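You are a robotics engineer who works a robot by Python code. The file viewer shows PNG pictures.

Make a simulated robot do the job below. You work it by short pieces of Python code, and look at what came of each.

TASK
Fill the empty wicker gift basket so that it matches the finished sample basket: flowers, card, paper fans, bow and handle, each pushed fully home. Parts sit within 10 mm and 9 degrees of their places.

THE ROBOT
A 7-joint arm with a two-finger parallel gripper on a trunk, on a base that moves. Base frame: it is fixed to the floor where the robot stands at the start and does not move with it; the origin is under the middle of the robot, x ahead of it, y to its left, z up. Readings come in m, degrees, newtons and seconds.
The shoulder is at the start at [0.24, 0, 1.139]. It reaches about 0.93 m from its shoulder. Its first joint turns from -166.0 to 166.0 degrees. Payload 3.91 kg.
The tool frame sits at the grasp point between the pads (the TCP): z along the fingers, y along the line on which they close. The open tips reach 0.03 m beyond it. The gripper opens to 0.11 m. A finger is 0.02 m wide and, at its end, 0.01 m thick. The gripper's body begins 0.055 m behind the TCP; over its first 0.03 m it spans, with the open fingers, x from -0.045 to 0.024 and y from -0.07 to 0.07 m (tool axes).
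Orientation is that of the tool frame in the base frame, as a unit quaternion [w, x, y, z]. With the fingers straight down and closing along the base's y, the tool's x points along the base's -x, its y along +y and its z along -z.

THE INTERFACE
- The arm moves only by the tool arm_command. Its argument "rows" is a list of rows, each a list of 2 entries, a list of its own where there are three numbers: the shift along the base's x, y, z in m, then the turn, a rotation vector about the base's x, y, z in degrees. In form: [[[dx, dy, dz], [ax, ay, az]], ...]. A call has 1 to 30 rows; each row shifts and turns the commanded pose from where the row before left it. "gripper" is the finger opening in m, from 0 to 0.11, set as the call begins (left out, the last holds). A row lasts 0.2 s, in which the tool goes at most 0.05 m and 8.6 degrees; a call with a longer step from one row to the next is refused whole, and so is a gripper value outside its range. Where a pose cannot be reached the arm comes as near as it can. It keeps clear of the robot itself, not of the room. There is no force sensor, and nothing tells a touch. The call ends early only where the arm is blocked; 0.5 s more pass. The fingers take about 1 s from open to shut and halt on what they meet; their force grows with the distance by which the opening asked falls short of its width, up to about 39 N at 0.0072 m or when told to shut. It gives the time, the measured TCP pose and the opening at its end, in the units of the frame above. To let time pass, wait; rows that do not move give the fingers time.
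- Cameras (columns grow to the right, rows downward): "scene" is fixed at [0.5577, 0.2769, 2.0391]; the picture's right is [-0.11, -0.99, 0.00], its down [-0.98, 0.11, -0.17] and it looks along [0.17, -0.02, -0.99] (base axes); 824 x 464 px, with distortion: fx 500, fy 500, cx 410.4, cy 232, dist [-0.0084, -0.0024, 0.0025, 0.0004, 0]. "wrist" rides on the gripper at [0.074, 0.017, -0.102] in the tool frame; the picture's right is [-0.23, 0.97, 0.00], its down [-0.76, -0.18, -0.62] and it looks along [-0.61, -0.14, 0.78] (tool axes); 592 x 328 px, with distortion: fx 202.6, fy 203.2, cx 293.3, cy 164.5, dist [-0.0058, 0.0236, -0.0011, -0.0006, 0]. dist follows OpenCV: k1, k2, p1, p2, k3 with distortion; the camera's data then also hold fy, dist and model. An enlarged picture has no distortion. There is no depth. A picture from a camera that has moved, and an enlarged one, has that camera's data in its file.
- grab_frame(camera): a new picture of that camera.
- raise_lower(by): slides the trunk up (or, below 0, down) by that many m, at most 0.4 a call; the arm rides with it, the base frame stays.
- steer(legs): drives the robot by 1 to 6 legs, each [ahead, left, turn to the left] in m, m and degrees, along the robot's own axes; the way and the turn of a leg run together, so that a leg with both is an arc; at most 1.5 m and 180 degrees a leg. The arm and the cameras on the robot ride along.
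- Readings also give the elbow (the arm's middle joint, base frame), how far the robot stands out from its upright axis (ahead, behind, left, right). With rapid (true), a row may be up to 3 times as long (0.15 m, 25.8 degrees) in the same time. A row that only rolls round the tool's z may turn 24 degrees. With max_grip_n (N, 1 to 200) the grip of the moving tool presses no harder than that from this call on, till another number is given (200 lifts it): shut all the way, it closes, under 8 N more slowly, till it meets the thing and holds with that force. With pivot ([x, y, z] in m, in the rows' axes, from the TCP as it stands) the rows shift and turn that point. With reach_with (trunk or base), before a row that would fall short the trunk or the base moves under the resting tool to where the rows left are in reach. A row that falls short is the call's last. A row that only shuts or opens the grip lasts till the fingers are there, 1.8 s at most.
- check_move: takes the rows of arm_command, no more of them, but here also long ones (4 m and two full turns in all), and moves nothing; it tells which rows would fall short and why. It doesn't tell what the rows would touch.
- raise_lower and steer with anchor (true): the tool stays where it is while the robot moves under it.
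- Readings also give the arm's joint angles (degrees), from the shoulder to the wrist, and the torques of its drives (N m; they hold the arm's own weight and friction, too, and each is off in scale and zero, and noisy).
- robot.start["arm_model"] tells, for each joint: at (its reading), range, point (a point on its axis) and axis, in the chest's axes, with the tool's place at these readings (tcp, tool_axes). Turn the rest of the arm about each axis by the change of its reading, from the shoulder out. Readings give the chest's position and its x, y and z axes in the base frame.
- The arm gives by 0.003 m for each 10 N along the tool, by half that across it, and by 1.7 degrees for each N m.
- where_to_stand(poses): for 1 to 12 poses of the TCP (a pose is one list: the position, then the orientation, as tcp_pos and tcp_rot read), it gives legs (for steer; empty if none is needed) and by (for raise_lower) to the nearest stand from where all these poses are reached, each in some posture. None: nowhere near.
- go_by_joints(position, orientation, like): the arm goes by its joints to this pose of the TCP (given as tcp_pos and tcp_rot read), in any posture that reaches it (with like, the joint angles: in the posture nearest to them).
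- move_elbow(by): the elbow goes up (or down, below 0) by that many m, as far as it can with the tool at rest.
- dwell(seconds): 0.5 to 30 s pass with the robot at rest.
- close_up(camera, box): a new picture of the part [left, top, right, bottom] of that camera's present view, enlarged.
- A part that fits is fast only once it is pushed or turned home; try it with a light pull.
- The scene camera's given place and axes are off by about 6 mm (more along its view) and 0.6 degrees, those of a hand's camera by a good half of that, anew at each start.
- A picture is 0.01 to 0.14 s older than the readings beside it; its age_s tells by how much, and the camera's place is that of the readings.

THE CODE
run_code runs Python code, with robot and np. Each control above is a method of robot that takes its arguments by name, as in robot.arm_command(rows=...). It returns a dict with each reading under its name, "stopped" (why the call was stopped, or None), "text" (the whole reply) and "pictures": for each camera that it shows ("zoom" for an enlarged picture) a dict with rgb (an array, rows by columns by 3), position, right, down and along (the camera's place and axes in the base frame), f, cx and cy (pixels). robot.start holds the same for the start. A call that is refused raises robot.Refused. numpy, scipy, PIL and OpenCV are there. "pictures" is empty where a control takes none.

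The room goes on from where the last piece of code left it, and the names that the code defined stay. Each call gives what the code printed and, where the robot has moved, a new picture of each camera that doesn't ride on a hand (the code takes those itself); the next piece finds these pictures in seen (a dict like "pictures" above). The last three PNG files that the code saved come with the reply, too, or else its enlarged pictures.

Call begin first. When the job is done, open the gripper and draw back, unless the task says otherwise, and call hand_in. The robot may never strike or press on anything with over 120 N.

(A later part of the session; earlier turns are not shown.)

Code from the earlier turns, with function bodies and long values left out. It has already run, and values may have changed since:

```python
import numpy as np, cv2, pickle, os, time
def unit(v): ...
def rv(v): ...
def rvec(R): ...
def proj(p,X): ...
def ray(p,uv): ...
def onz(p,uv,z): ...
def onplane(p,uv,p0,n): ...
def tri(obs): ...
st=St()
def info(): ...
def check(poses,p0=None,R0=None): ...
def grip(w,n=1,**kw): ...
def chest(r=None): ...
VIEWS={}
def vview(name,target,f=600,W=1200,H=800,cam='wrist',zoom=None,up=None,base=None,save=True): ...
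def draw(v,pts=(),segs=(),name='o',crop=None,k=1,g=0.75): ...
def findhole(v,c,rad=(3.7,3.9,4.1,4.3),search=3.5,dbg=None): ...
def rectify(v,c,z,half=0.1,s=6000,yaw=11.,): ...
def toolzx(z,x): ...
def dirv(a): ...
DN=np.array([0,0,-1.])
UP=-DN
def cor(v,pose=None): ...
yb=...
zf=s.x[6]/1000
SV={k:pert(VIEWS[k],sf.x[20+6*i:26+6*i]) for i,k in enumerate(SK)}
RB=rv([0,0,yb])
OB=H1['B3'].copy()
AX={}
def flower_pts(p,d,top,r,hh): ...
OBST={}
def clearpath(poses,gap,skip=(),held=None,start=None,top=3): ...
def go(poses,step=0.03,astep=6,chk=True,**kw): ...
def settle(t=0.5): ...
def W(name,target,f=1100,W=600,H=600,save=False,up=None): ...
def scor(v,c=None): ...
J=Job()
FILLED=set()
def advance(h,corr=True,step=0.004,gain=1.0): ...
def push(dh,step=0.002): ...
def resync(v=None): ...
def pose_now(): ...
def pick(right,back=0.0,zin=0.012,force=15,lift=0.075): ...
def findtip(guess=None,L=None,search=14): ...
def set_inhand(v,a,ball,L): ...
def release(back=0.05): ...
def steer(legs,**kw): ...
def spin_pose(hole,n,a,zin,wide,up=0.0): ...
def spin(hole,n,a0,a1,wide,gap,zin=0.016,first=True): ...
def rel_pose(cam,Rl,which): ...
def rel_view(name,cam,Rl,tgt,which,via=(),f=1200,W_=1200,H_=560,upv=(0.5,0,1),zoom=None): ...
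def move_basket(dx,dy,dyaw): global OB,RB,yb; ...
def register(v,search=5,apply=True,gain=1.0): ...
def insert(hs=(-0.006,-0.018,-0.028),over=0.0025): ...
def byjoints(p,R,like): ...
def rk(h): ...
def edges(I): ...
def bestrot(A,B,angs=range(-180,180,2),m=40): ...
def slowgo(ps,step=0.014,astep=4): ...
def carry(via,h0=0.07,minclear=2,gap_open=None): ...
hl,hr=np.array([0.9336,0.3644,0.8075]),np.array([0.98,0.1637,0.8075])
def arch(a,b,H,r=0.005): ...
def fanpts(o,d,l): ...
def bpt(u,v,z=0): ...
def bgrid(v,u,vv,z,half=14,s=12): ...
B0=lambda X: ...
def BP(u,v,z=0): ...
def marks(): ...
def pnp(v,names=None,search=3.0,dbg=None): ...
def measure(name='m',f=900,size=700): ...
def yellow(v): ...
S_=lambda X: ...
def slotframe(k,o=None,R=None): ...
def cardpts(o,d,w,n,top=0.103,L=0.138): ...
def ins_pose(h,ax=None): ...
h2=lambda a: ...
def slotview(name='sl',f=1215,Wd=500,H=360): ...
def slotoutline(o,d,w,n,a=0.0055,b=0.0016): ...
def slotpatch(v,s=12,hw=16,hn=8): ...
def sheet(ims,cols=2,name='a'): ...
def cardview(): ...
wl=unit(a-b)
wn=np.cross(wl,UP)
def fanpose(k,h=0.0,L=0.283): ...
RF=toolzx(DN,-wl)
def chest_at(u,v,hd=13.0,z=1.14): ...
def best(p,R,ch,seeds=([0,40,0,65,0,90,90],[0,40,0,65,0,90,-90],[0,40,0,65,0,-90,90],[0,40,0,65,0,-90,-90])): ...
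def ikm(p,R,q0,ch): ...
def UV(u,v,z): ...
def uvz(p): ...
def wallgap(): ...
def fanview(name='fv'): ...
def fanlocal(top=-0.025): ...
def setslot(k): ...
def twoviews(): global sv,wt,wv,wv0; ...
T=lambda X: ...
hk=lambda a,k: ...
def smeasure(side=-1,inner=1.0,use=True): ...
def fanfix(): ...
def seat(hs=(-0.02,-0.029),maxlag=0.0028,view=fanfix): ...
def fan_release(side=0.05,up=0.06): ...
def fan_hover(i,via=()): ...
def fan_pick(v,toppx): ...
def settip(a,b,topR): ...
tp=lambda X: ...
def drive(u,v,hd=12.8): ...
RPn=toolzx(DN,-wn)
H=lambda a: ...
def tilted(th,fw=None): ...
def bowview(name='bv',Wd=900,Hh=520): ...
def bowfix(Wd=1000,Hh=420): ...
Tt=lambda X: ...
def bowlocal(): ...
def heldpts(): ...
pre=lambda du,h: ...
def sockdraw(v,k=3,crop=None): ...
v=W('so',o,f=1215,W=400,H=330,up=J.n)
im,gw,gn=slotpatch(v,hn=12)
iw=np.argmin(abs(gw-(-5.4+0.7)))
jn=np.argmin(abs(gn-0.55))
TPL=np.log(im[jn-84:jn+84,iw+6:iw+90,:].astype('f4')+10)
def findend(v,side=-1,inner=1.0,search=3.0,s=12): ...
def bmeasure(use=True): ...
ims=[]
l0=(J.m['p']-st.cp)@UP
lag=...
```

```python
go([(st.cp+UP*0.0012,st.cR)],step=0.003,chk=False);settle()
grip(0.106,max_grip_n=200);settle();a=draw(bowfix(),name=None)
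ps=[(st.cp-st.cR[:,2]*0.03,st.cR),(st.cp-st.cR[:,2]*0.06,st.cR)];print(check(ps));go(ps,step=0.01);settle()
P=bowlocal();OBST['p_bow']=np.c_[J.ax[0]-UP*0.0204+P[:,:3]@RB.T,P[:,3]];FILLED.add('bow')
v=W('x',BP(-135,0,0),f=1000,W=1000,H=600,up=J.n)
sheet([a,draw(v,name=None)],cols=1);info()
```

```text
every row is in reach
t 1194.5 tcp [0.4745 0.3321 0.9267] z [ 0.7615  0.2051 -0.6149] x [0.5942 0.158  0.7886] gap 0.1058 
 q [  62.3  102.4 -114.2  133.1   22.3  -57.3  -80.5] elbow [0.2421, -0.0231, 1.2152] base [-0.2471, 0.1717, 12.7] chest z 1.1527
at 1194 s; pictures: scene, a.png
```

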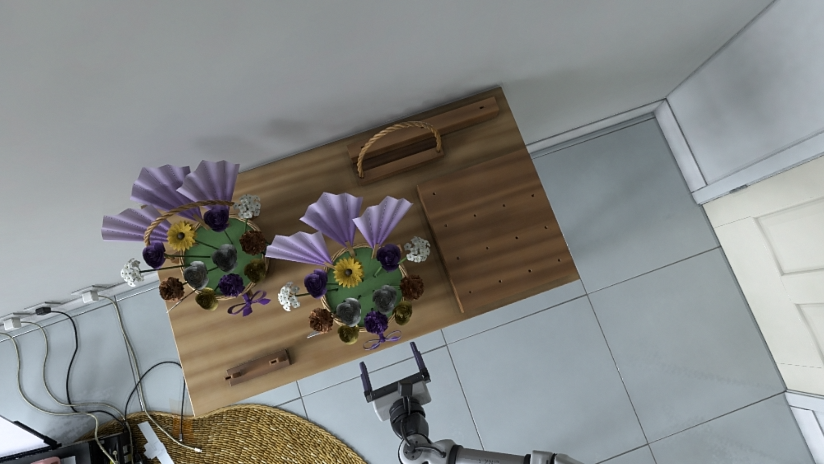

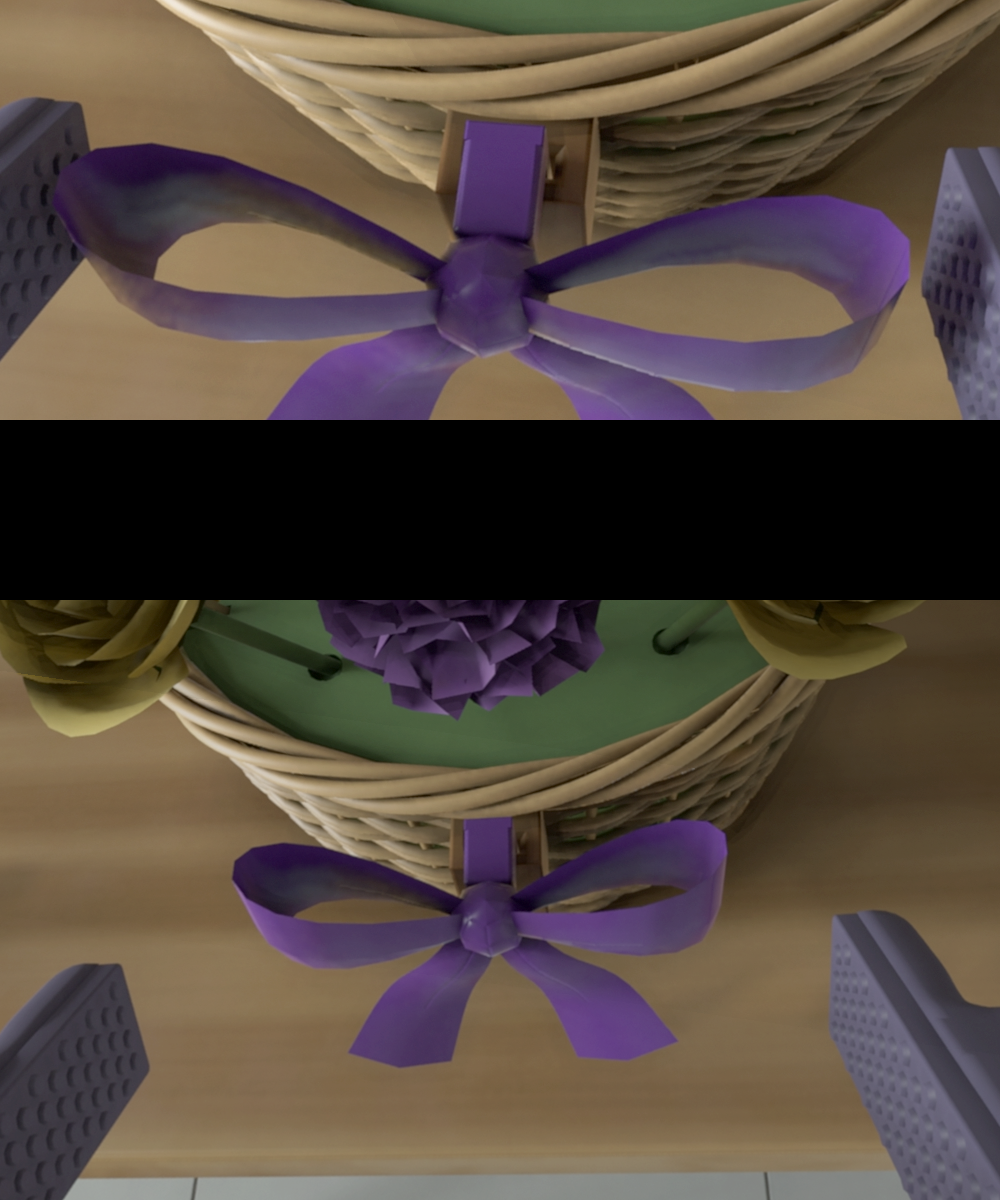

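```python
RLn=toolzx(DN,wl)
ps=[(UV(0.50,0.21,1.0),tilted(30)),(UV(0.47,0.15,1.10),rv([0,0,50])@RF),(UV(0.43,0.10,1.15),RF),(UV(0.43,0.10,1.15),RPn),(UV(0.43,0.08,1.15),RLn)]
cl=clearpath(ps,0.106);print(cl,check(ps));assert cl[0][0]>10
go(ps,gripper=0.07);settle();info()
drive(-0.20,0.09);drive(0.185,0.09);print(st.r['stands out'])
```

```text
[(39.4, 'p_bow', 'tipB', 0), (43.7, 'p_F3', 'tipA', 0), (45.8, 'p_F1', 'tipB', 0)] every row is in reach
t 1206.1 tcp [0.4011 0.1718 1.1488] z [-0.0047  0.0037 -1.    ] x [-0.2262  0.9741  0.0047] gap 0.0701 
 q [ 81.7 113.5 -72.9 110.6 118.4 -96.5 123.9] elbow [0.1374, -0.0648, 1.3] base [-0.2471, 0.1717, 12.7] chest z 1.1433
t 1209.1 tcp [0.4345 0.0448 1.149 ] z [-0.0059  0.0022 -1.    ] x [-0.2305  0.9731  0.0035] gap 0.0701 
 q [ 81.7 113.5 -72.9 110.6 118.4 -96.5 123.9] elbow [0.171, -0.1937, 1.2979] base [-0.2153, 0.0453, 12.9] chest z 1.1433
[-0.1999  0.092  12.9   ] [ 0.4336 -0.0528  1.149 ]
t 1212.8 tcp [0.805  0.1314 1.148 ] z [-0.0047  0.0037 -1.    ] x [-0.2317  0.9728  0.0047] gap 0.0701 
 q [ 81.7 113.5 -72.9 110.6 118.4 -96.5 123.9] elbow [0.5408, -0.1094, 1.2928] base [0.1608, 0.1261, 12.8] chest z 1.1431
[ 0.1848  0.0873 12.8   ] [ 0.8141 -0.0506  1.148 ]
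[0.688, 0.34, 0.34, 0.394]
at 1213 s; pictures: scene
```

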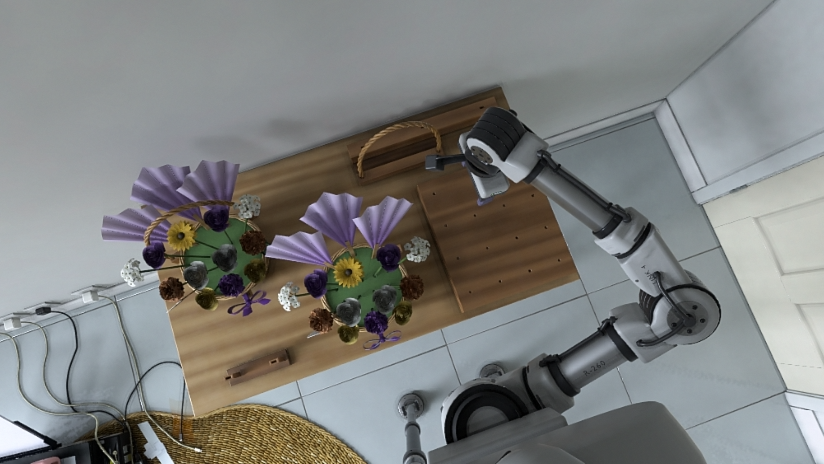

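```python
def Rhand(phi=15,psi=0,B=None):
    # B: frame (back,left,up); tool z leans phi to the left, and the wrist psi to the back
    B=np.array([wn,wl,UP]).T if B is None else B
    return B@rv([0,psi,0])@rv([phi,0,0])@toolzx([0,0,-1],[0,1,0])
print(Rhand(15,10)[:,2]@np.array([wn,wl,UP]).T)
Rh=Rhand(15,0,RB)
ps=[(BP(41,-150,285),Rh),(BP(41,-90,285),Rh)];cl=clearpath(ps,0.07);print(cl,check(ps+[(BP(41,-5,285),Rh)]));assert cl[0][0]>10
go(ps);settle();info()
h1=W('h1',BP(41,-60,50),f=1000,W=1100,H=600,up=dirv(yb));draw(h1,pts=[BP(41,s*103.15,5.3) for s in (1,-1)],name='a')
go([(BP(41,-5,285),Rh)]);settle();info()
h2=W('h2',BP(41,20,50),f=1000,W=1100,H=600,up=dirv(yb));draw(h2,pts=[BP(41,s*103.15,5.3) for s in (1,-1)],name='b')
```

```text
[-0.1677  0.2588 -0.9513]
[(32.2, 'p_fR', 'tipA', 1), (57.4, 'p_B4', 'tipB', 1), (68.3, 'p_B3', 'tipB', 1)] every row is in reach
t 1216.1 tcp [0.7288 0.3041 1.1545] z [-0.0624  0.251  -0.966 ] x [-0.2269  0.9389  0.2587] gap 0.0701 
 q [ 69.1 111.2 -66.  121.3 128.6 -85.2 148.5] elbow [0.6025, -0.0746, 1.2875] base [0.1608, 0.1261, 12.8] chest z 1.1424
OFF by [-3.8 -3.7 -2. ] [-0.36  0.06 -0.25]
t 1217.7 tcp [0.7053 0.3822 1.1527] z [-0.0621  0.2483 -0.9667] x [-0.2271  0.9396  0.256 ] gap 0.0701 
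 q [ 56.7 113.4 -67.4 121.1 126.8 -81.6 160.1] elbow [0.6495, -0.018, 1.2992] base [0.1608, 0.1261, 12.8] chest z 1.1422
at 1218 s; pictures: scene, a.png, b.png
```

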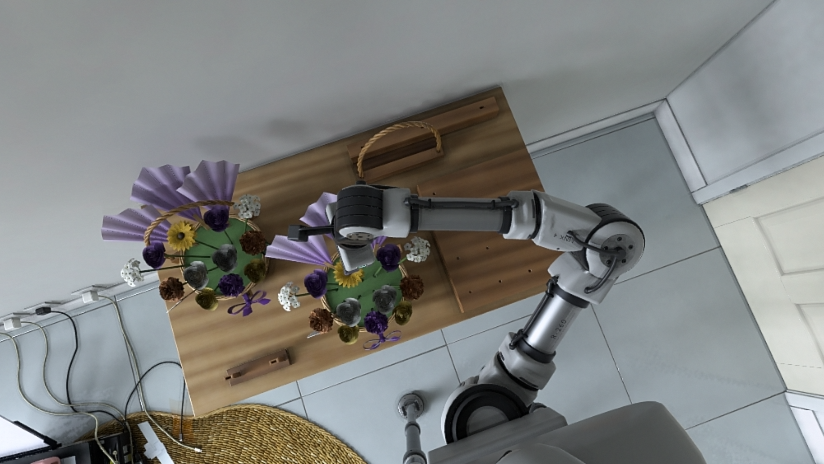

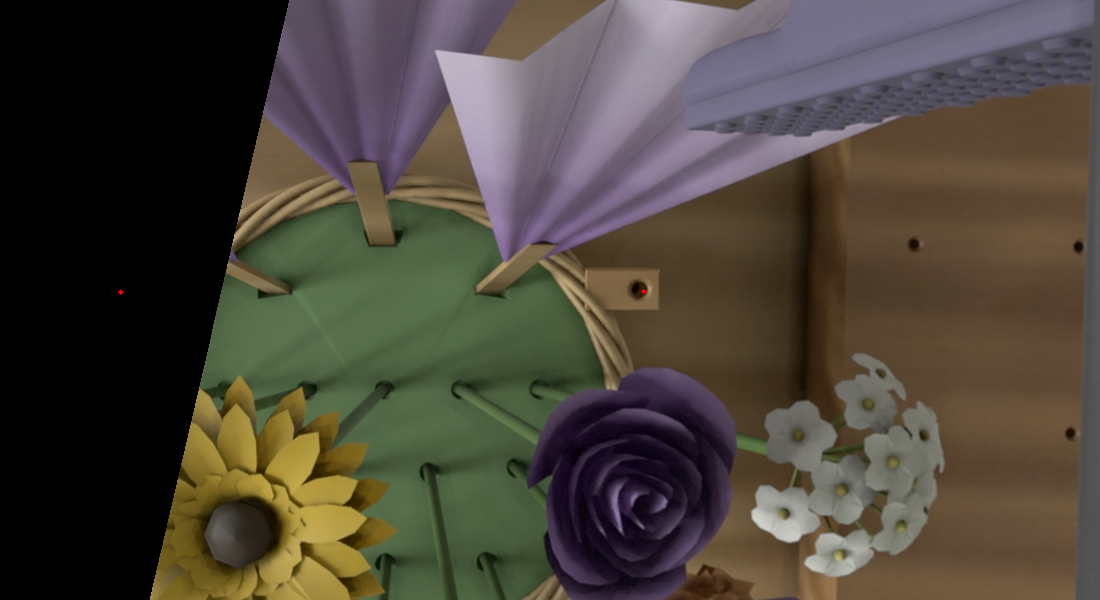

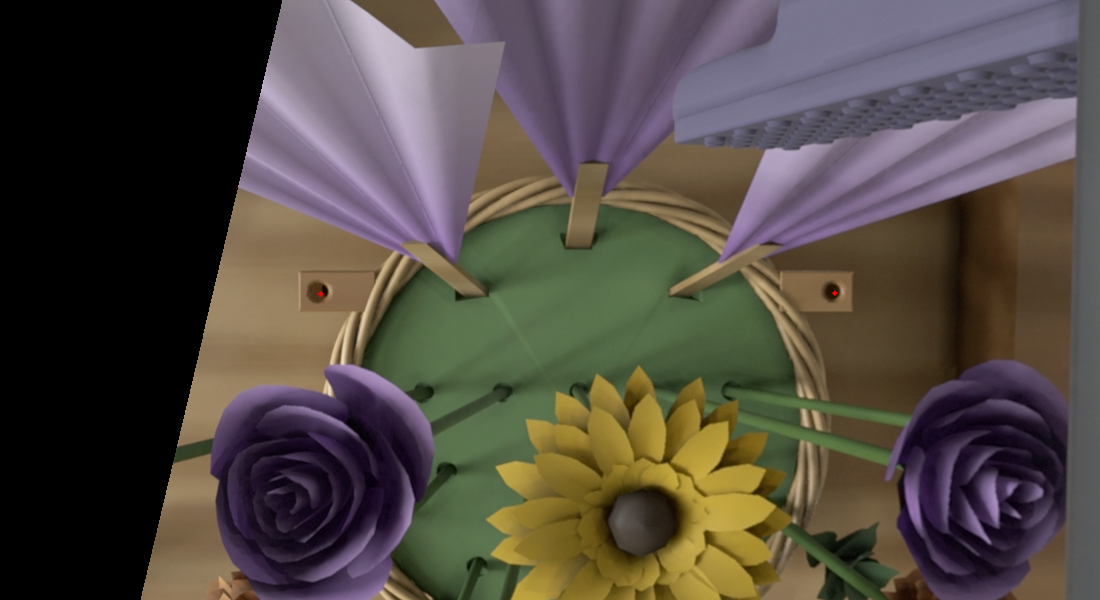

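```python
Bf=lambda X:(RB.T@(X-OB)*1000).round(1)
for nme,obs in dict(sunback=[(h1,(239,376)),(h2,(639,366))],sunc=[(h1,(240,535)),(h2,(645,522))],B4back=[(h1,(660,368)),(h2,(1005,360))],B4c=[(h1,(645,500)),(h2,(1020,492))],lugR=[(h1,(639,290)),(h2,(832,291))]).items():
    X,r=tri(obs);print(nme,Bf(X),r.round(1))
print('B2 back',Bf(onz(h2,(340,366),zf+0.185)))
def lugview(v,X,k=1):
    im,P=rectify(v,X,X[2],half=0.014,s=20000,yaw=yb);im=(255*(im/255.)**.7).astype('u1').copy()
    cv2.circle(im,(280,280),int(5.2*20),(255,0,0),1);cv2.drawMarker(im,(280,280),(255,0,0),0,12);return im
ims=[]
for s in (1,-1):
    X=BP(41,s*103.15,5.3);v=W('lg',X,f=1215,W=160,H=160,up=dirv(yb));uv,sc,r=findhole(v,X,search=3,rad=(4.3,4.6,4.9,5.2));Y=onz(v,uv,X[2]);print(s,Bf(Y),sc,r);ims.append(lugview(v,Y))
sheet(ims,name='c')
hl_=np.array(hl);hr_=np.array(hr);print(uvz(hl_),uvz(hr_))
Rh0=Rhand(15,0)
ps=[(BP(41,-150,285),Rh),(UV(0.93,0.03,1.14),Rh0)];cl=clearpath(ps,0.07);print(cl,check(ps));assert cl[0][0]>10
go(ps);settle();info()
h3=W('h3',UV(0.99,0.045,0.92),f=1000,W=1100,H=600,up=wn);draw(h3,pts=[hl_,hr_],name='a')
go([(UV(0.992,0.04,1.10),Rh0)]);settle();info()
h4=W('h4',UV(0.99,0.045,0.92),f=1000,W=1100,H=600,up=wn);draw(h4,pts=[hl_,hr_],name='b')
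```

```text
sunback [ 33.2   6.5 202.6] [0.1 0.1]
sunc [  2.1   5.8 206.6] [0.2 0.2]
B4back [ 31.6 -82.  180.3] [0.1 0.1]
B4c [  5.6 -76.1 198.5] [0.3 0.3]
lugR [  41.7 -100.8    9.3] [0.1 0.1]
B2 back [ 31.7  69.2 185. ]
1 [ 42.  103.7   5.3] 0.5900881 5.2
-1 [  41.7 -102.9    5.3] 0.5861062 5.2
[0.9912 0.1481 0.8075] [ 0.9919 -0.0579  0.8075]
[(32.3, 'p_fR', 'tipA', 0), (44.1, 'p_B3', 'tipB', 0), (52.9, 'p_B4', 'tipB', 0)] every row is in reach
t 1220.8 tcp [0.8977 0.2336 1.1392] z [-0.0573  0.252  -0.966 ] x [-0.2095  0.943   0.2584] gap 0.0701 
 q [ 60.3 103.7 -74.6  91.1 116.8 -95.9 127.1] elbow [0.6484, -0.0508, 1.2351] base [0.1608, 0.1261, 12.8] chest z 1.1427
t 1222.3 tcp [0.9574 0.2576 1.0982] z [-0.0573  0.252  -0.966 ] x [-0.2095  0.943   0.2584] gap 0.0701 
 q [ 51.1 100.3 -79.3  79.5 111.2 -94.5 122.5] elbow [0.6888, -0.0097, 1.2135] base [0.1608, 0.1261, 12.8] chest z 1.1428
at 1222 s; pictures: scene, c.png, a.png, b.png
```

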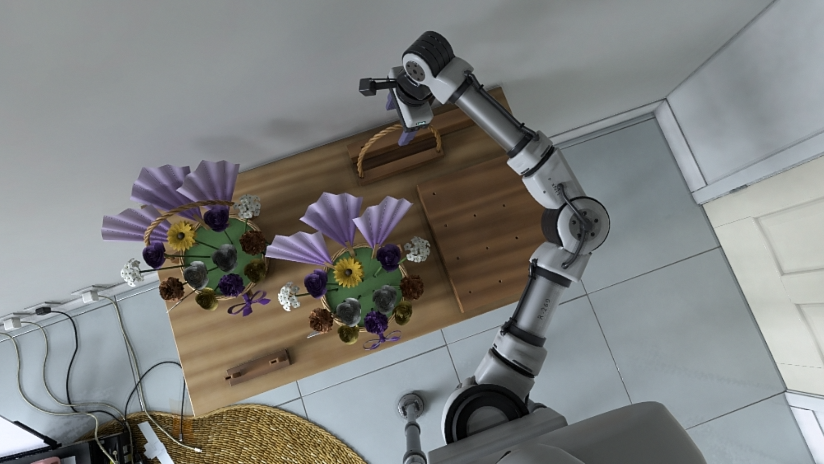

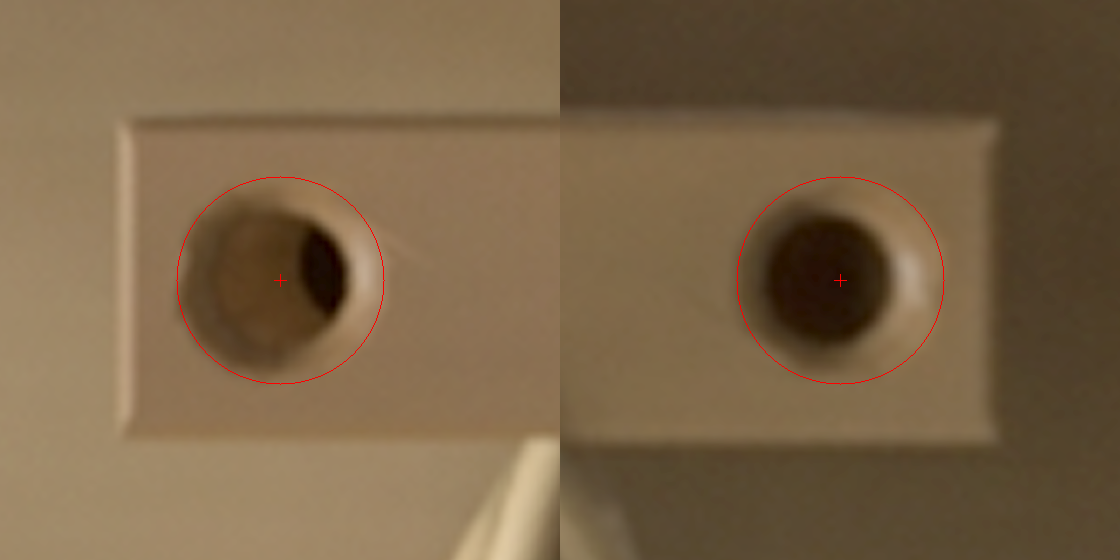

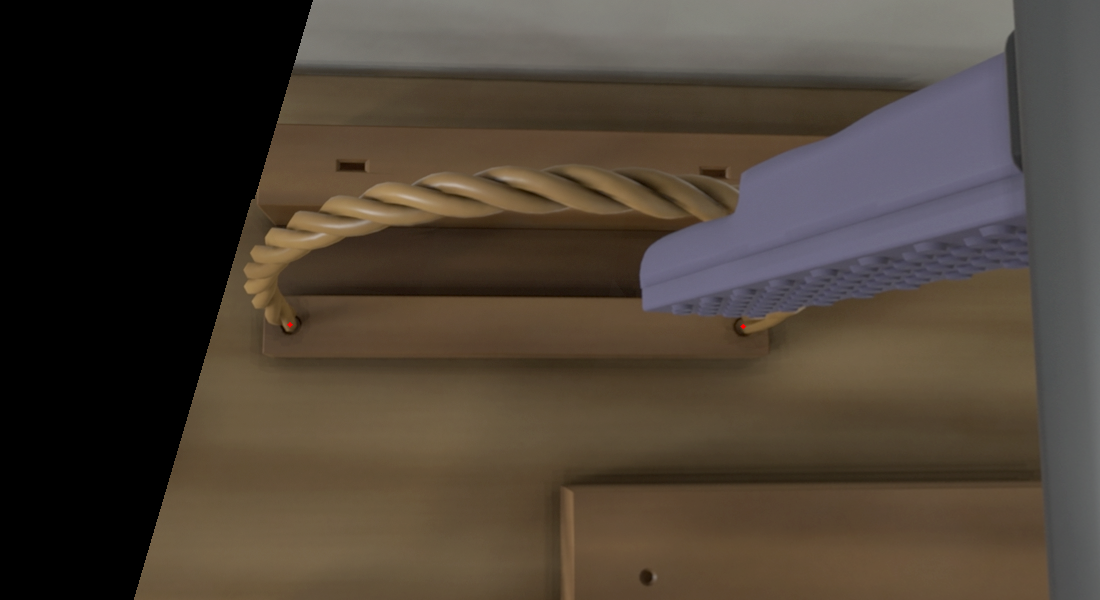

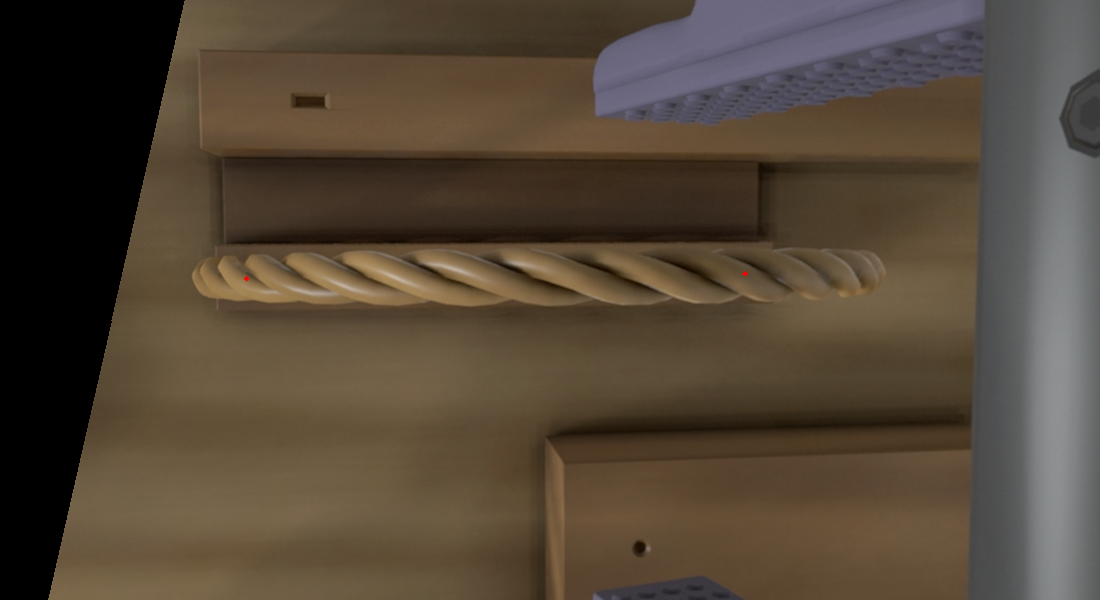

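```python
ft=(hl_+hr_)/2
C4=h4['position'];hn_=unit(np.cross(ray(h4,(300,277)),ray(h4,(800,274))));hn_*=np.sign(hn_@wn);print('plane normal',hn_@np.array([wn,wl,UP]).T,'feet off',(hl_-C4)@hn_,(hr_-C4)@hn_,'mid',ray(h4,(560,277))@hn_)
for a in [(680,196),(625,191),(575,189),(510,189),(450,194),(385,205),(310,228),(262,270)]:
    X=onplane(h3,a,C4,hn_);print(a,((uvz(X)-uvz(ft))*1000).round(1))
sh_=scor(vview('sh',UV(0.99,0.045,0.92),f=3000,W=900,H=500,cam='scene',save=False,up=wn))
# front view from the stored rack pictures
r1=cor(VIEWS['r1'])
for a in [(355,17),(300,35),(255,85),(232,180),(238,300),(247,335),(430,45),(490,120),(530,230),(543,320)]:
    X=onplane(r1,a,C4,hn_);print('r1',a,((uvz(X)-uvz(ft))*1000).round(1))
im1=draw(r1,crop=(200,250,300,380),k=5,name=None);im2=draw(h3,crop=(230,240,330,370),k=5,name=None);im3=draw(SV['s6'],crop=(920,340,1020,470),k=5,name=None)
sheet([im1,im2,im3],cols=3)
```

```text
plane normal [ 0.999  -0.0008 -0.0442] feet off -0.00036892103738504154 0.0004934380615708367 mid -0.0015590424704107968
(680, 196) [  9.7 -25.4 219.3]
(625, 191) [  9.8 -11.5 222.7]
(575, 189) [  9.9   0.5 223.5]
(510, 189) [  9.8  15.7 222.5]
(450, 194) [  9.6  29.7 217.1]
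(385, 205) [  9.1  45.8 206. ]
(310, 228) [  8.   67.8 180.6]
(262, 270) [  5.4  91.8 121.3]
r1 (355, 17) [ 10.    0.  225.9]
r1 (300, 35) [  9.5  33.4 215. ]
r1 (255, 85) [  8.2  64.6 185.7]
r1 (232, 180) [  5.7  89.7 127.2]
r1 (238, 300) [  2.  102.7  44.8]
r1 (247, 335) [  0.9 102.1  18.5]
r1 (430, 45) [  9.3 -42.6 210.8]
r1 (490, 120) [  7.2 -76.  165.4]
r1 (530, 230) [  3.9 -97.9  90.4]
r1 (543, 320) [   0.8 -103.7   21.3]
at 1222 s; pictures: a.png
```

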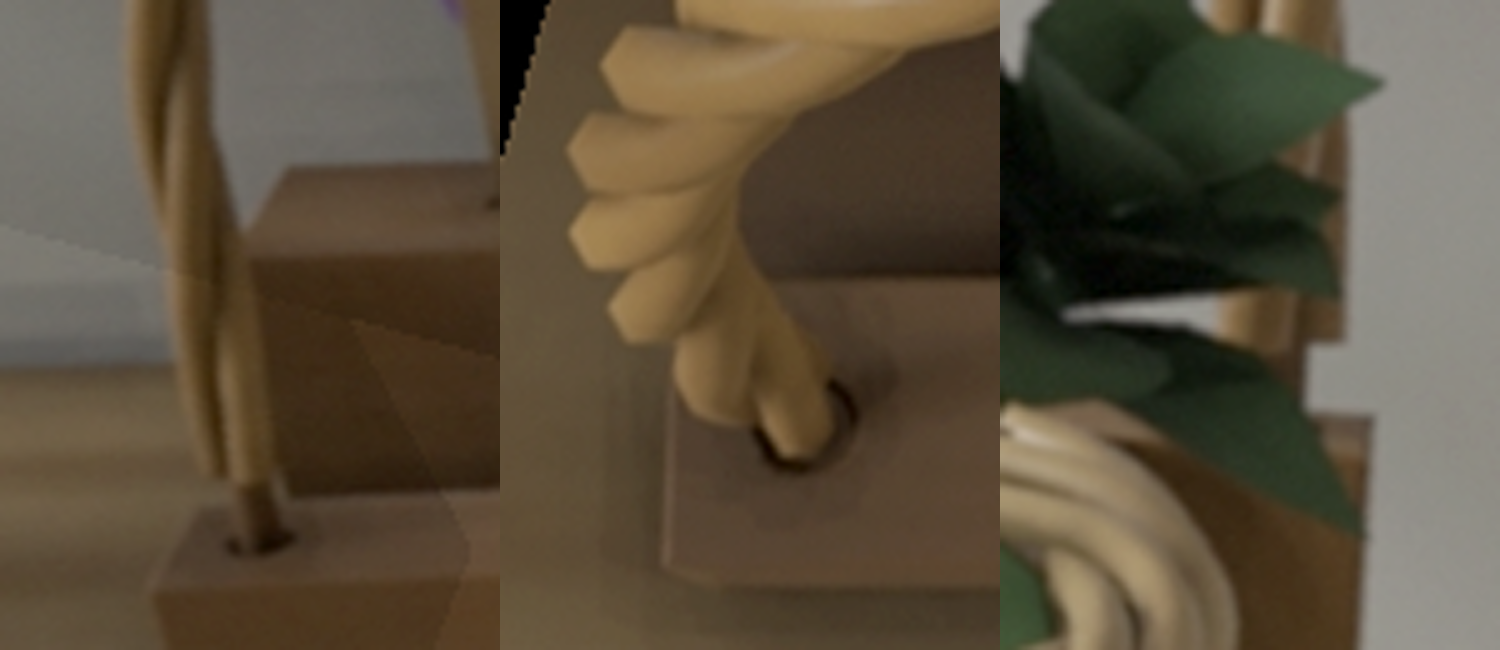

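```python
hy=unit(hl_-hr_);Bh=np.array([np.cross(hy,UP),hy,UP]).T
Rhp=Rhand(15,2.3,Bh);hup=Bh@rv([0,2.3,0])@UP;htop=ft+hup*0.224
pg=htop-Rhp[:,2]*0.015;OBST.pop('handle',None)
go([(pg+hup*0.035,Rhp)],step=0.012,gripper=0.036);settle();st.cp,st.cR=pose_now()
go([(pg+hup*0.012,Rhp)],step=0.008,chk=False);settle();st.cp=pose_now()[0]
go([(pg,Rhp)],step=0.005,chk=False);settle()
def hview(): return W('hv',st.p+DN*0.2+wl*0.03,f=1000,W=1000,H=260,up=wn)
a=hview();print((a['tool'][0]-pg)@Rhp*1000,rvec(a['tool'][1]@Rhp.T))
grip(0.0,max_grip_n=6);settle(0.8);g0=st.gap;b=hview();grip(0.0,max_grip_n=30);settle();c=hview()
print(g0,st.gap,(c['tool'][0]-pg)@Rhp*1000);sheet([draw(x,pts=[hl_,hr_],name=None) for x in (a,b,c)],cols=1)
```

```text
[0.2758 0.708  0.0402] [-0.0042 -0.2366  0.046 ]
0.0101 0.0096 [ 0.2823  0.7501 -0.0107]
at 1231 s; pictures: scene, a.png
```

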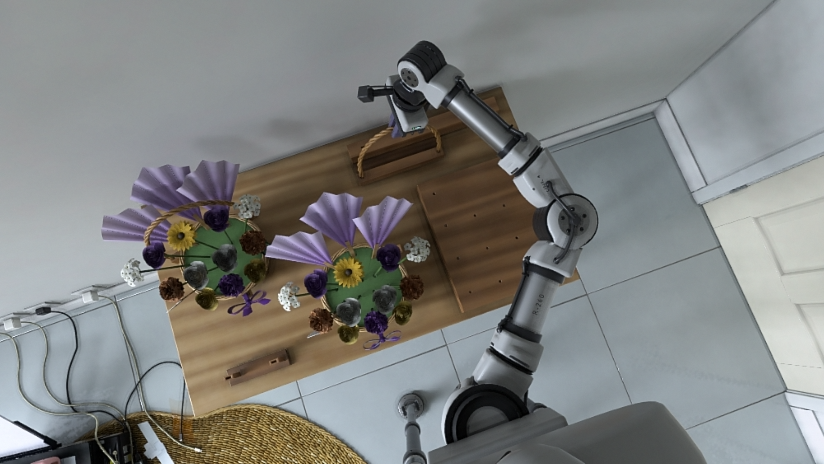

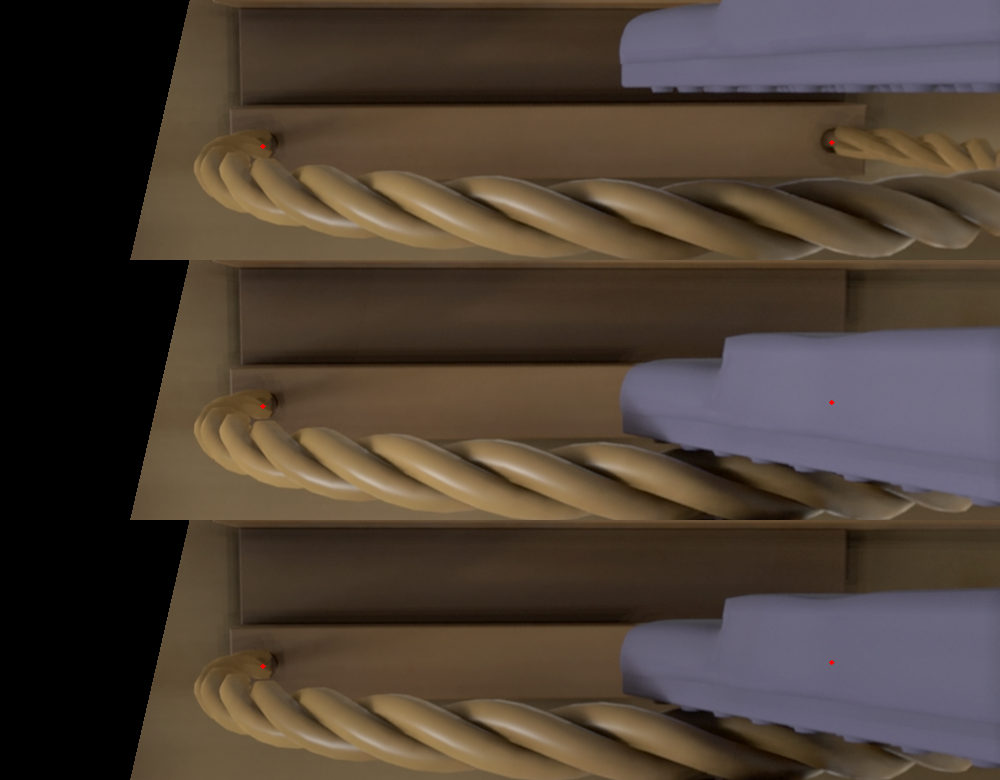

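```python
J.held_gap=st.gap;J.name='handle';J.gp=c['tool'];c0=st.cp.copy()
FT0=[J.gp[1].T@(x-J.gp[0]) for x in (hl_,hr_)];print(np.array(FT0)*1000)
def hfix():
    v0=vview('hf',st.p+st.R@FT0[0],f=1215,W=200,H=130,up=st.R[:,1],save=False);return cor(v0,(np.zeros(3),np.eye(3)))
hf0=hfix();ims=[draw(hf0,pts=[FT0[0]],k=3,name=None)]
for h in (0.008,0.02,0.04):
    go([(c0+unit(UP+hup)*h,Rhp)],step=0.003,chk=False);settle()
    ims.append(draw(hfix(),pts=[FT0[0]],k=3,name=None));print(h,st.gap,(uvz(pose_now()[0])-uvz(J.gp[0]))*1000,st.tq[:4])
sheet(ims)
```

```text
[[  41.4924   -1.6362  257.9894]
 [-157.536    -1.7715  204.8753]]
0.008 0.0096 [-1.  -1.   7.4] [-0.27 17.37 10.03 -0.92]
0.02 0.0096 [-0.2  0.  19.1] [-0.32 17.37  9.78 -1.21]
0.04 0.0096 [ 0.4  0.6 41.5] [ 0.42 17.62  9.48 -1.3 ]
at 1236 s; pictures: scene, a.png
```

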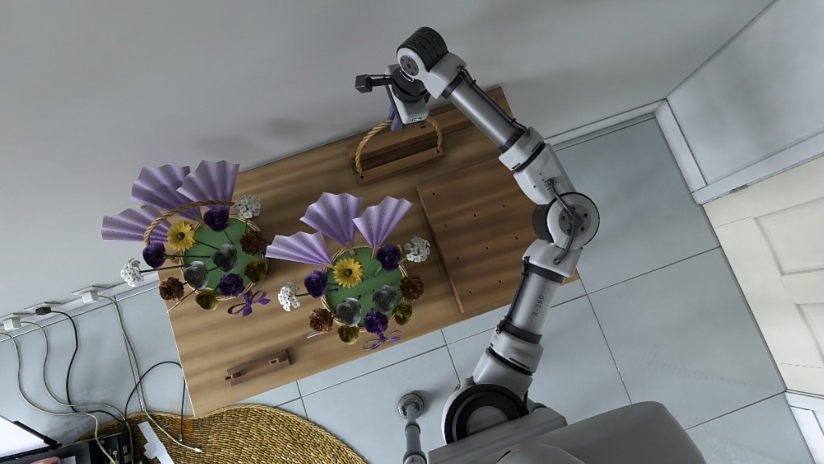

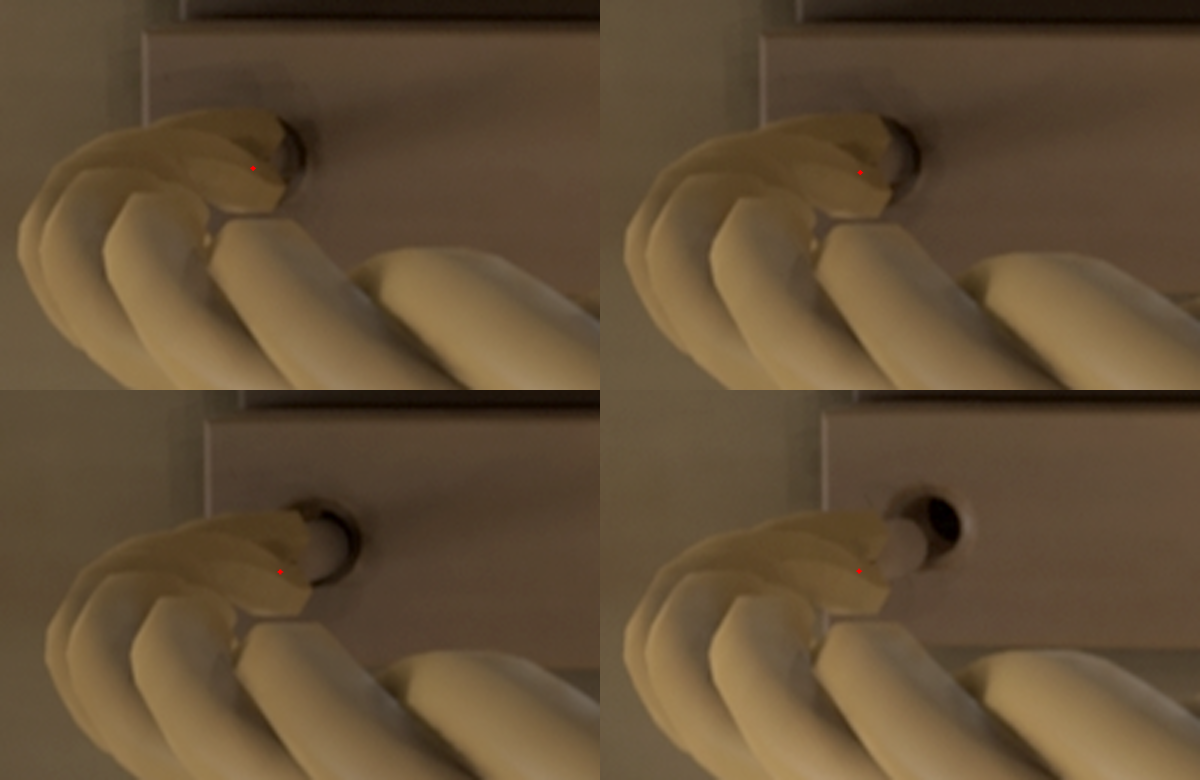

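```python
Eh=J.gp[1].T@(Bh@rv([0,2.3,0]))       # handle axes (back,left,up) in tool frame
F0=(FT0[0]+FT0[1])/2+np.array([-0.0009,0.0009,0])   # mid point between the pegs at mouth level when seated
ARC=np.array([(0,224),(15,222.5),(30,216.5),(44,208),(56,197),(66,184),(76,166),(85,143),(91,123),(98,90),(101,60),(103,30),(103,12)],float)
def handlelocal():
    t=np.r_[0,np.cumsum(np.linalg.norm(np.diff(ARC,axis=0),axis=1))];s=np.arange(0,t[-1],5);y=np.interp(s,t,ARC[:,0]);z=np.interp(s,t,ARC[:,1])
    P=[[0,sg*a,b,6] for a,b in zip(y,z) for sg in (1,-1)]+[[0,sg*103,b,2.8] for b in np.arange(-18,12,4) for sg in (1,-1)]
    return np.array(P)/1000
def heldpts():
    P=handlelocal();return np.c_[F0+P[:,:3]@Eh.T,P[:,3]]
def hpose(X,lean=0,B=None):
    B=RB if B is None else B;R=B@rv([0,lean,0])@Eh.T;return X-R@F0,R
# refresh the neighbours from the last survey
OBST['p_B3']=flower_pts(AX['B3'][0],unit(BP(2,6,206)-AX['B3'][0]),0.207,0.032,0.016)
ps=[(st.cp+UP*0.04,Rhp),hpose(UV(0.90,-0.05,0.895),8),hpose(UV(0.79,-0.09,0.895),14)]
cl=clearpath(ps,0.0096,held=heldpts());print(cl,check(ps));assert cl[0][0]>10
slowgo(ps);settle();info()
def pegviews():
    p,R=pose_now();out=[];ims=[]
    for s in (1,-1):
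        X=p+R@(F0+Eh@[0,s*0.103,-0.01]);v=scor(vview('cs',X,f=3000,W=120,H=140,cam='scene',save=False,up=wn));v['tool']=(p,R);out.append(v)
        ims.append(draw(v,pts=[p+R@(F0+Eh@[0,s*0.103,z]) for z in (0.01,0,-0.02)],k=5,name=None))
    return out,ims
pv1,ims=pegviews();sheet(ims)
```

```text
[(36.9, 'rack', 'held', 1), (46.2, 'p_fR', 'held', 2), (85.1, 'p_B5', 'held', 2)] every row is in reach
t 1241.9 tcp [0.8454 0.0997 1.1269] z [-0.2811  0.1943 -0.9398] x [-0.1738  0.9528  0.2489] gap 0.0096 
 q [  73.8  104.3  -78.2   91.2  124.2 -107.9  116.1] elbow [0.5902, -0.105, 1.241] base [0.1608, 0.1261, 12.8] chest z 1.1465
at 1242 s; pictures: scene, a.png
```

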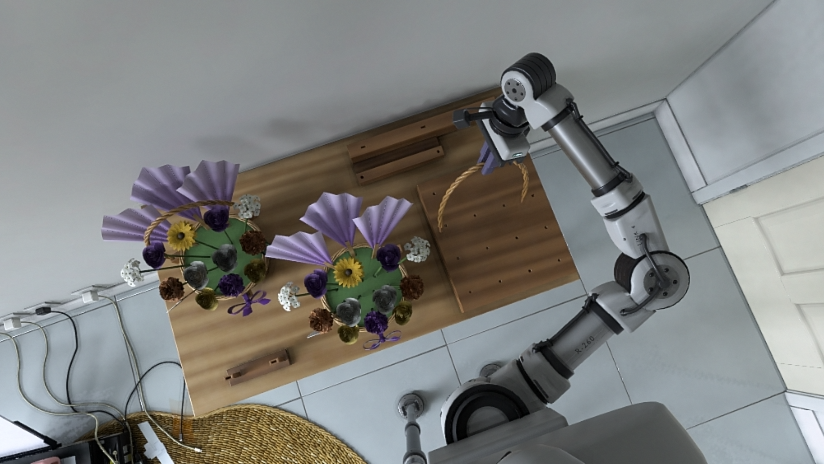

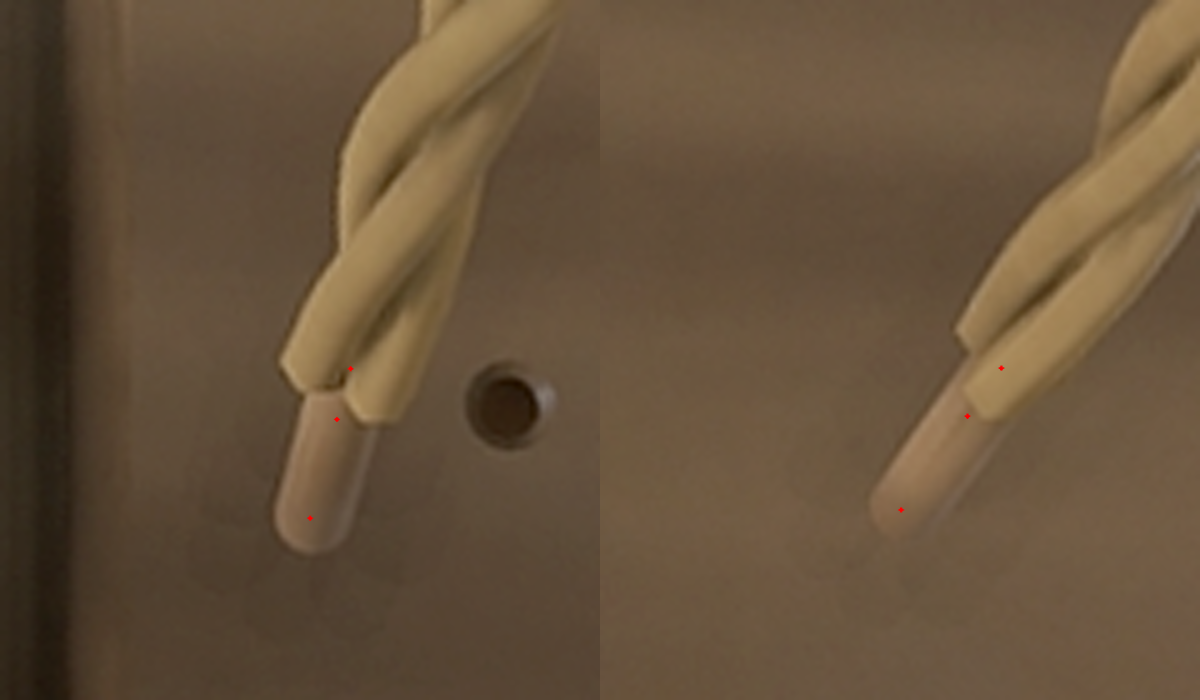

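```python
v=hfix();ball=F0+Eh@[0,0.103,-0.02]
im=draw(v,pts=[ball],k=4,name=None).copy();c_=(proj(v,ball)+.5)*4;cv2.circle(im,(int(c_[0]),int(c_[1])),int(4*0.0029*1215/np.linalg.norm(ball-v['position'])),(0,255,255),1);sheet([im],cols=1)
LM=BP(41.85,0.3,5.3)
ps=[hpose(BP(31,-270,43),11),hpose(BP(31,-140,43),11),hpose(BP(31,0,43),11),hpose(BP(41.85,0.3,40),3),hpose(LM+UP*0.03,2)]
p0=None
for i,pp in enumerate(ps): print(i,clearpath([pp],0.0096,held=heldpts(),start=None if i==0 else ps[i-1],top=5))
print(check(ps+[hpose(LM,1)]))
print(clearpath([hpose(LM,0)],0.03,held=heldpts(),start=ps[-1],top=5,skip=['h:basket']))
ch=chest();qq=st.q
for pp in ps+[hpose(LM,0)]:
    m,qq,pts=ikm(*pp,qq,ch);print(round(m),qq.round(0))
```

```text
0 [(30.1, 'p_fR', 'held', 0), (33.4, 'p_B5', 'held', 0), (42.0, 'rack', 'held', 0), (67.9, 'basket', 'held', 0), (86.6, 'p_B4', 'held', 0)]
1 [(10.6, 'basket', 'held', 0), (14.3, 'p_fR', 'held', 0), (18.5, 'p_B5', 'held', 0), (21.7, 'p_B4', 'held', 0), (41.8, 'p_B3', 'held', 0)]
2 [(10.6, 'basket', 'held', 0), (14.3, 'p_fL', 'held', 0), (16.7, 'p_fR', 'held', 0), (18.5, 'p_B5', 'held', 0), (21.4, 'p_B3', 'held', 0)]
3 [(14.9, 'basket', 'held', 0), (15.1, 'p_fR', 'held', 0), (15.2, 'p_fL', 'held', 0), (15.7, 'p_B4', 'held', 0), (16.0, 'p_B2', 'held', 0)]
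4 [(13.0, 'p_B4', 'held', 0), (13.2, 'p_B2', 'held', 0), (13.5, 'basket', 'held', 0), (15.8, 'p_fL', 'held', 0), (15.8, 'p_fR', 'held', 0)]
every row is in reach
[(5.9, 'p_B3', 'tipB', 0), (6.4, 'p_B2', 'held', 0), (6.5, 'p_B4', 'held', 0), (16.1, 'p_fL', 'held', 0), (16.1, 'p_fR', 'held', 0)]
14 [  78.  109.  -76.  101.  130. -101.  121.]
18 [ 65. 106. -71. 109. 129. -97. 142.]
15 [ 48. 108. -73. 108. 129. -90. 157.]
12 [ 52. 110. -70. 117. 125. -85. 160.]
12 [ 53. 110. -70. 119. 124. -83. 160.]
11 [ 55. 111. -73. 124. 121. -78. 161.]
at 1242 s; pictures: scene, a.png
```

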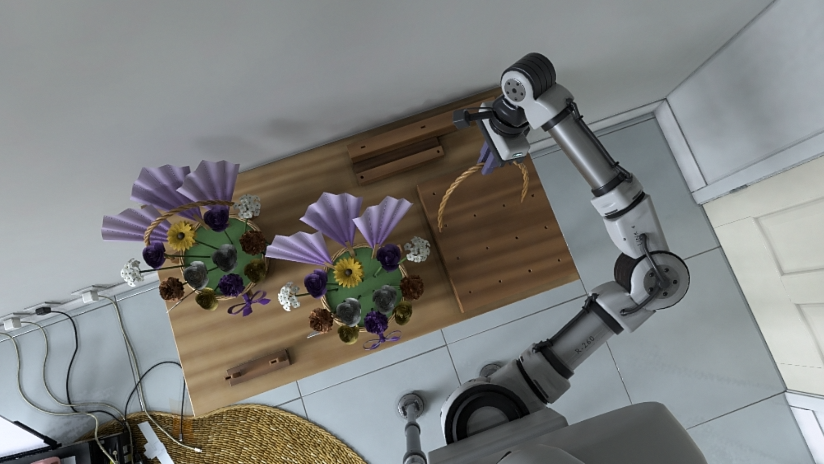

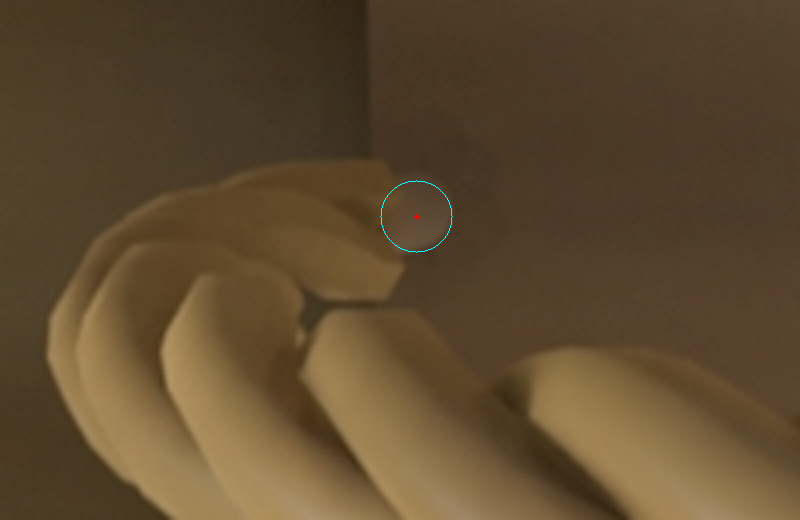

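```python
slowgo(ps[:1],step=0.012);settle();st.cp,st.cR=pose_now()
slowgo([hpose(BP(31,-225,43),11)],step=0.008);settle();v=hview();p,R=v['tool'];print(Bf(p+R@F0),rvec(R@Eh@RB.T)@RB)
a=draw(W('hv',st.p+DN*0.2+wl*0.03,f=900,W=900,H=450,up=wn),name=None)
slowgo([ps[1]],step=0.008);settle();v=W('hv',st.p+DN*0.2+wl*0.03,f=900,W=900,H=450,up=wn);p,R=v['tool'];print(Bf(p+R@F0),rvec(R@Eh@RB.T)@RB)
sheet([a,draw(v,name=None)],cols=1)
```

```text
[  31.4 -225.9   42.1] [-0.2726 10.7193 -0.1671]
[  31.1 -138.9   42.5] [-0.2676 10.7825 -0.1369]
at 1249 s; pictures: scene, a.png
```

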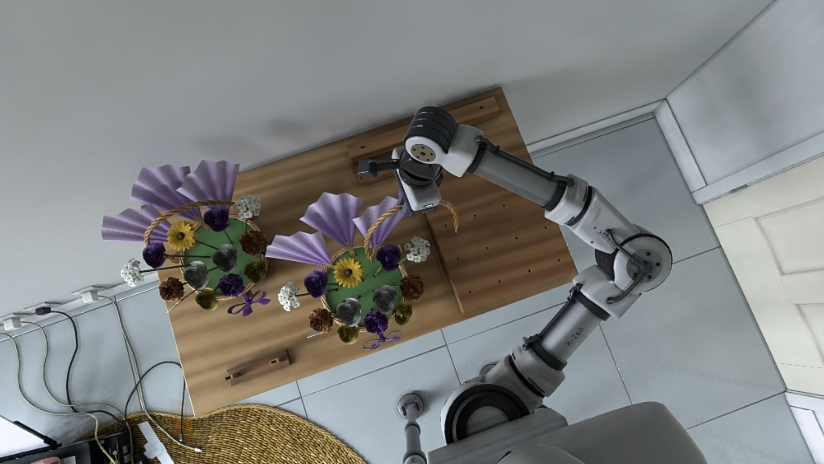

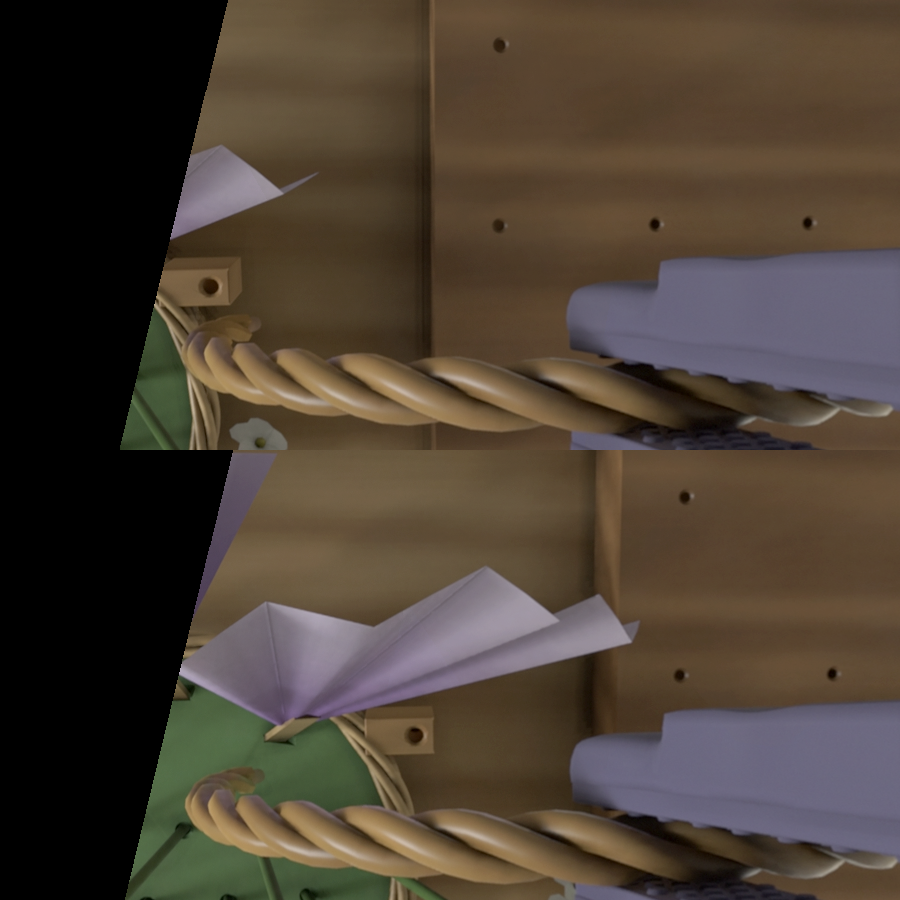

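```python
slowgo([ps[2]],step=0.008);settle()
slowgo([ps[3],hpose(LM+UP*0.033,2)],step=0.006,astep=2);settle();info()
LL=BP(42.0,103.7,5.3);LR=BP(41.7,-102.9,5.3)
def hviews():
    v0=vview('lg',LL,f=1215,W=160,H=120,up=dirv(yb),save=False);v=cor(v0);p,R=v['tool']
    bl=p+R@(F0+Eh@[0,0.103,-0.02]);br=p+R@(F0+Eh@[0,-0.103,-0.02])
    s=scor(vview('cs',LR,f=3000,W=130,H=130,cam='scene',save=False,up=dirv(yb)))
    print('ballL',((bl-LL)@RB*1000).round(1),'ballR',((br-LR)@RB*1000).round(1),'ang',(rvec(R@Eh@RB.T)@RB).round(2))
    return v0,v,s,[draw(v,pts=[LL,bl],k=4,name=None),draw(s,pts=[LR,br],k=4,name=None)]
v0,v,s,ims=hviews();sheet(ims)
```

```text
t 1255.6 tcp [0.7167 0.3934 1.1455] z [-0.086   0.2399 -0.967 ] x [-0.2198  0.9421  0.2532] gap 0.0096 
 q [ 53.3 111.7 -69.  118.  125.6 -83.6 160.3] elbow [0.6637, -0.0076, 1.2856] base [0.1608, 0.1261, 12.8] chest z 1.1378
ballL [-0.1  0.2 11.4] ballR [-0.7  0.8 12.3] ang [-0.26  1.88 -0.26]
at 1256 s; pictures: scene, a.png
```

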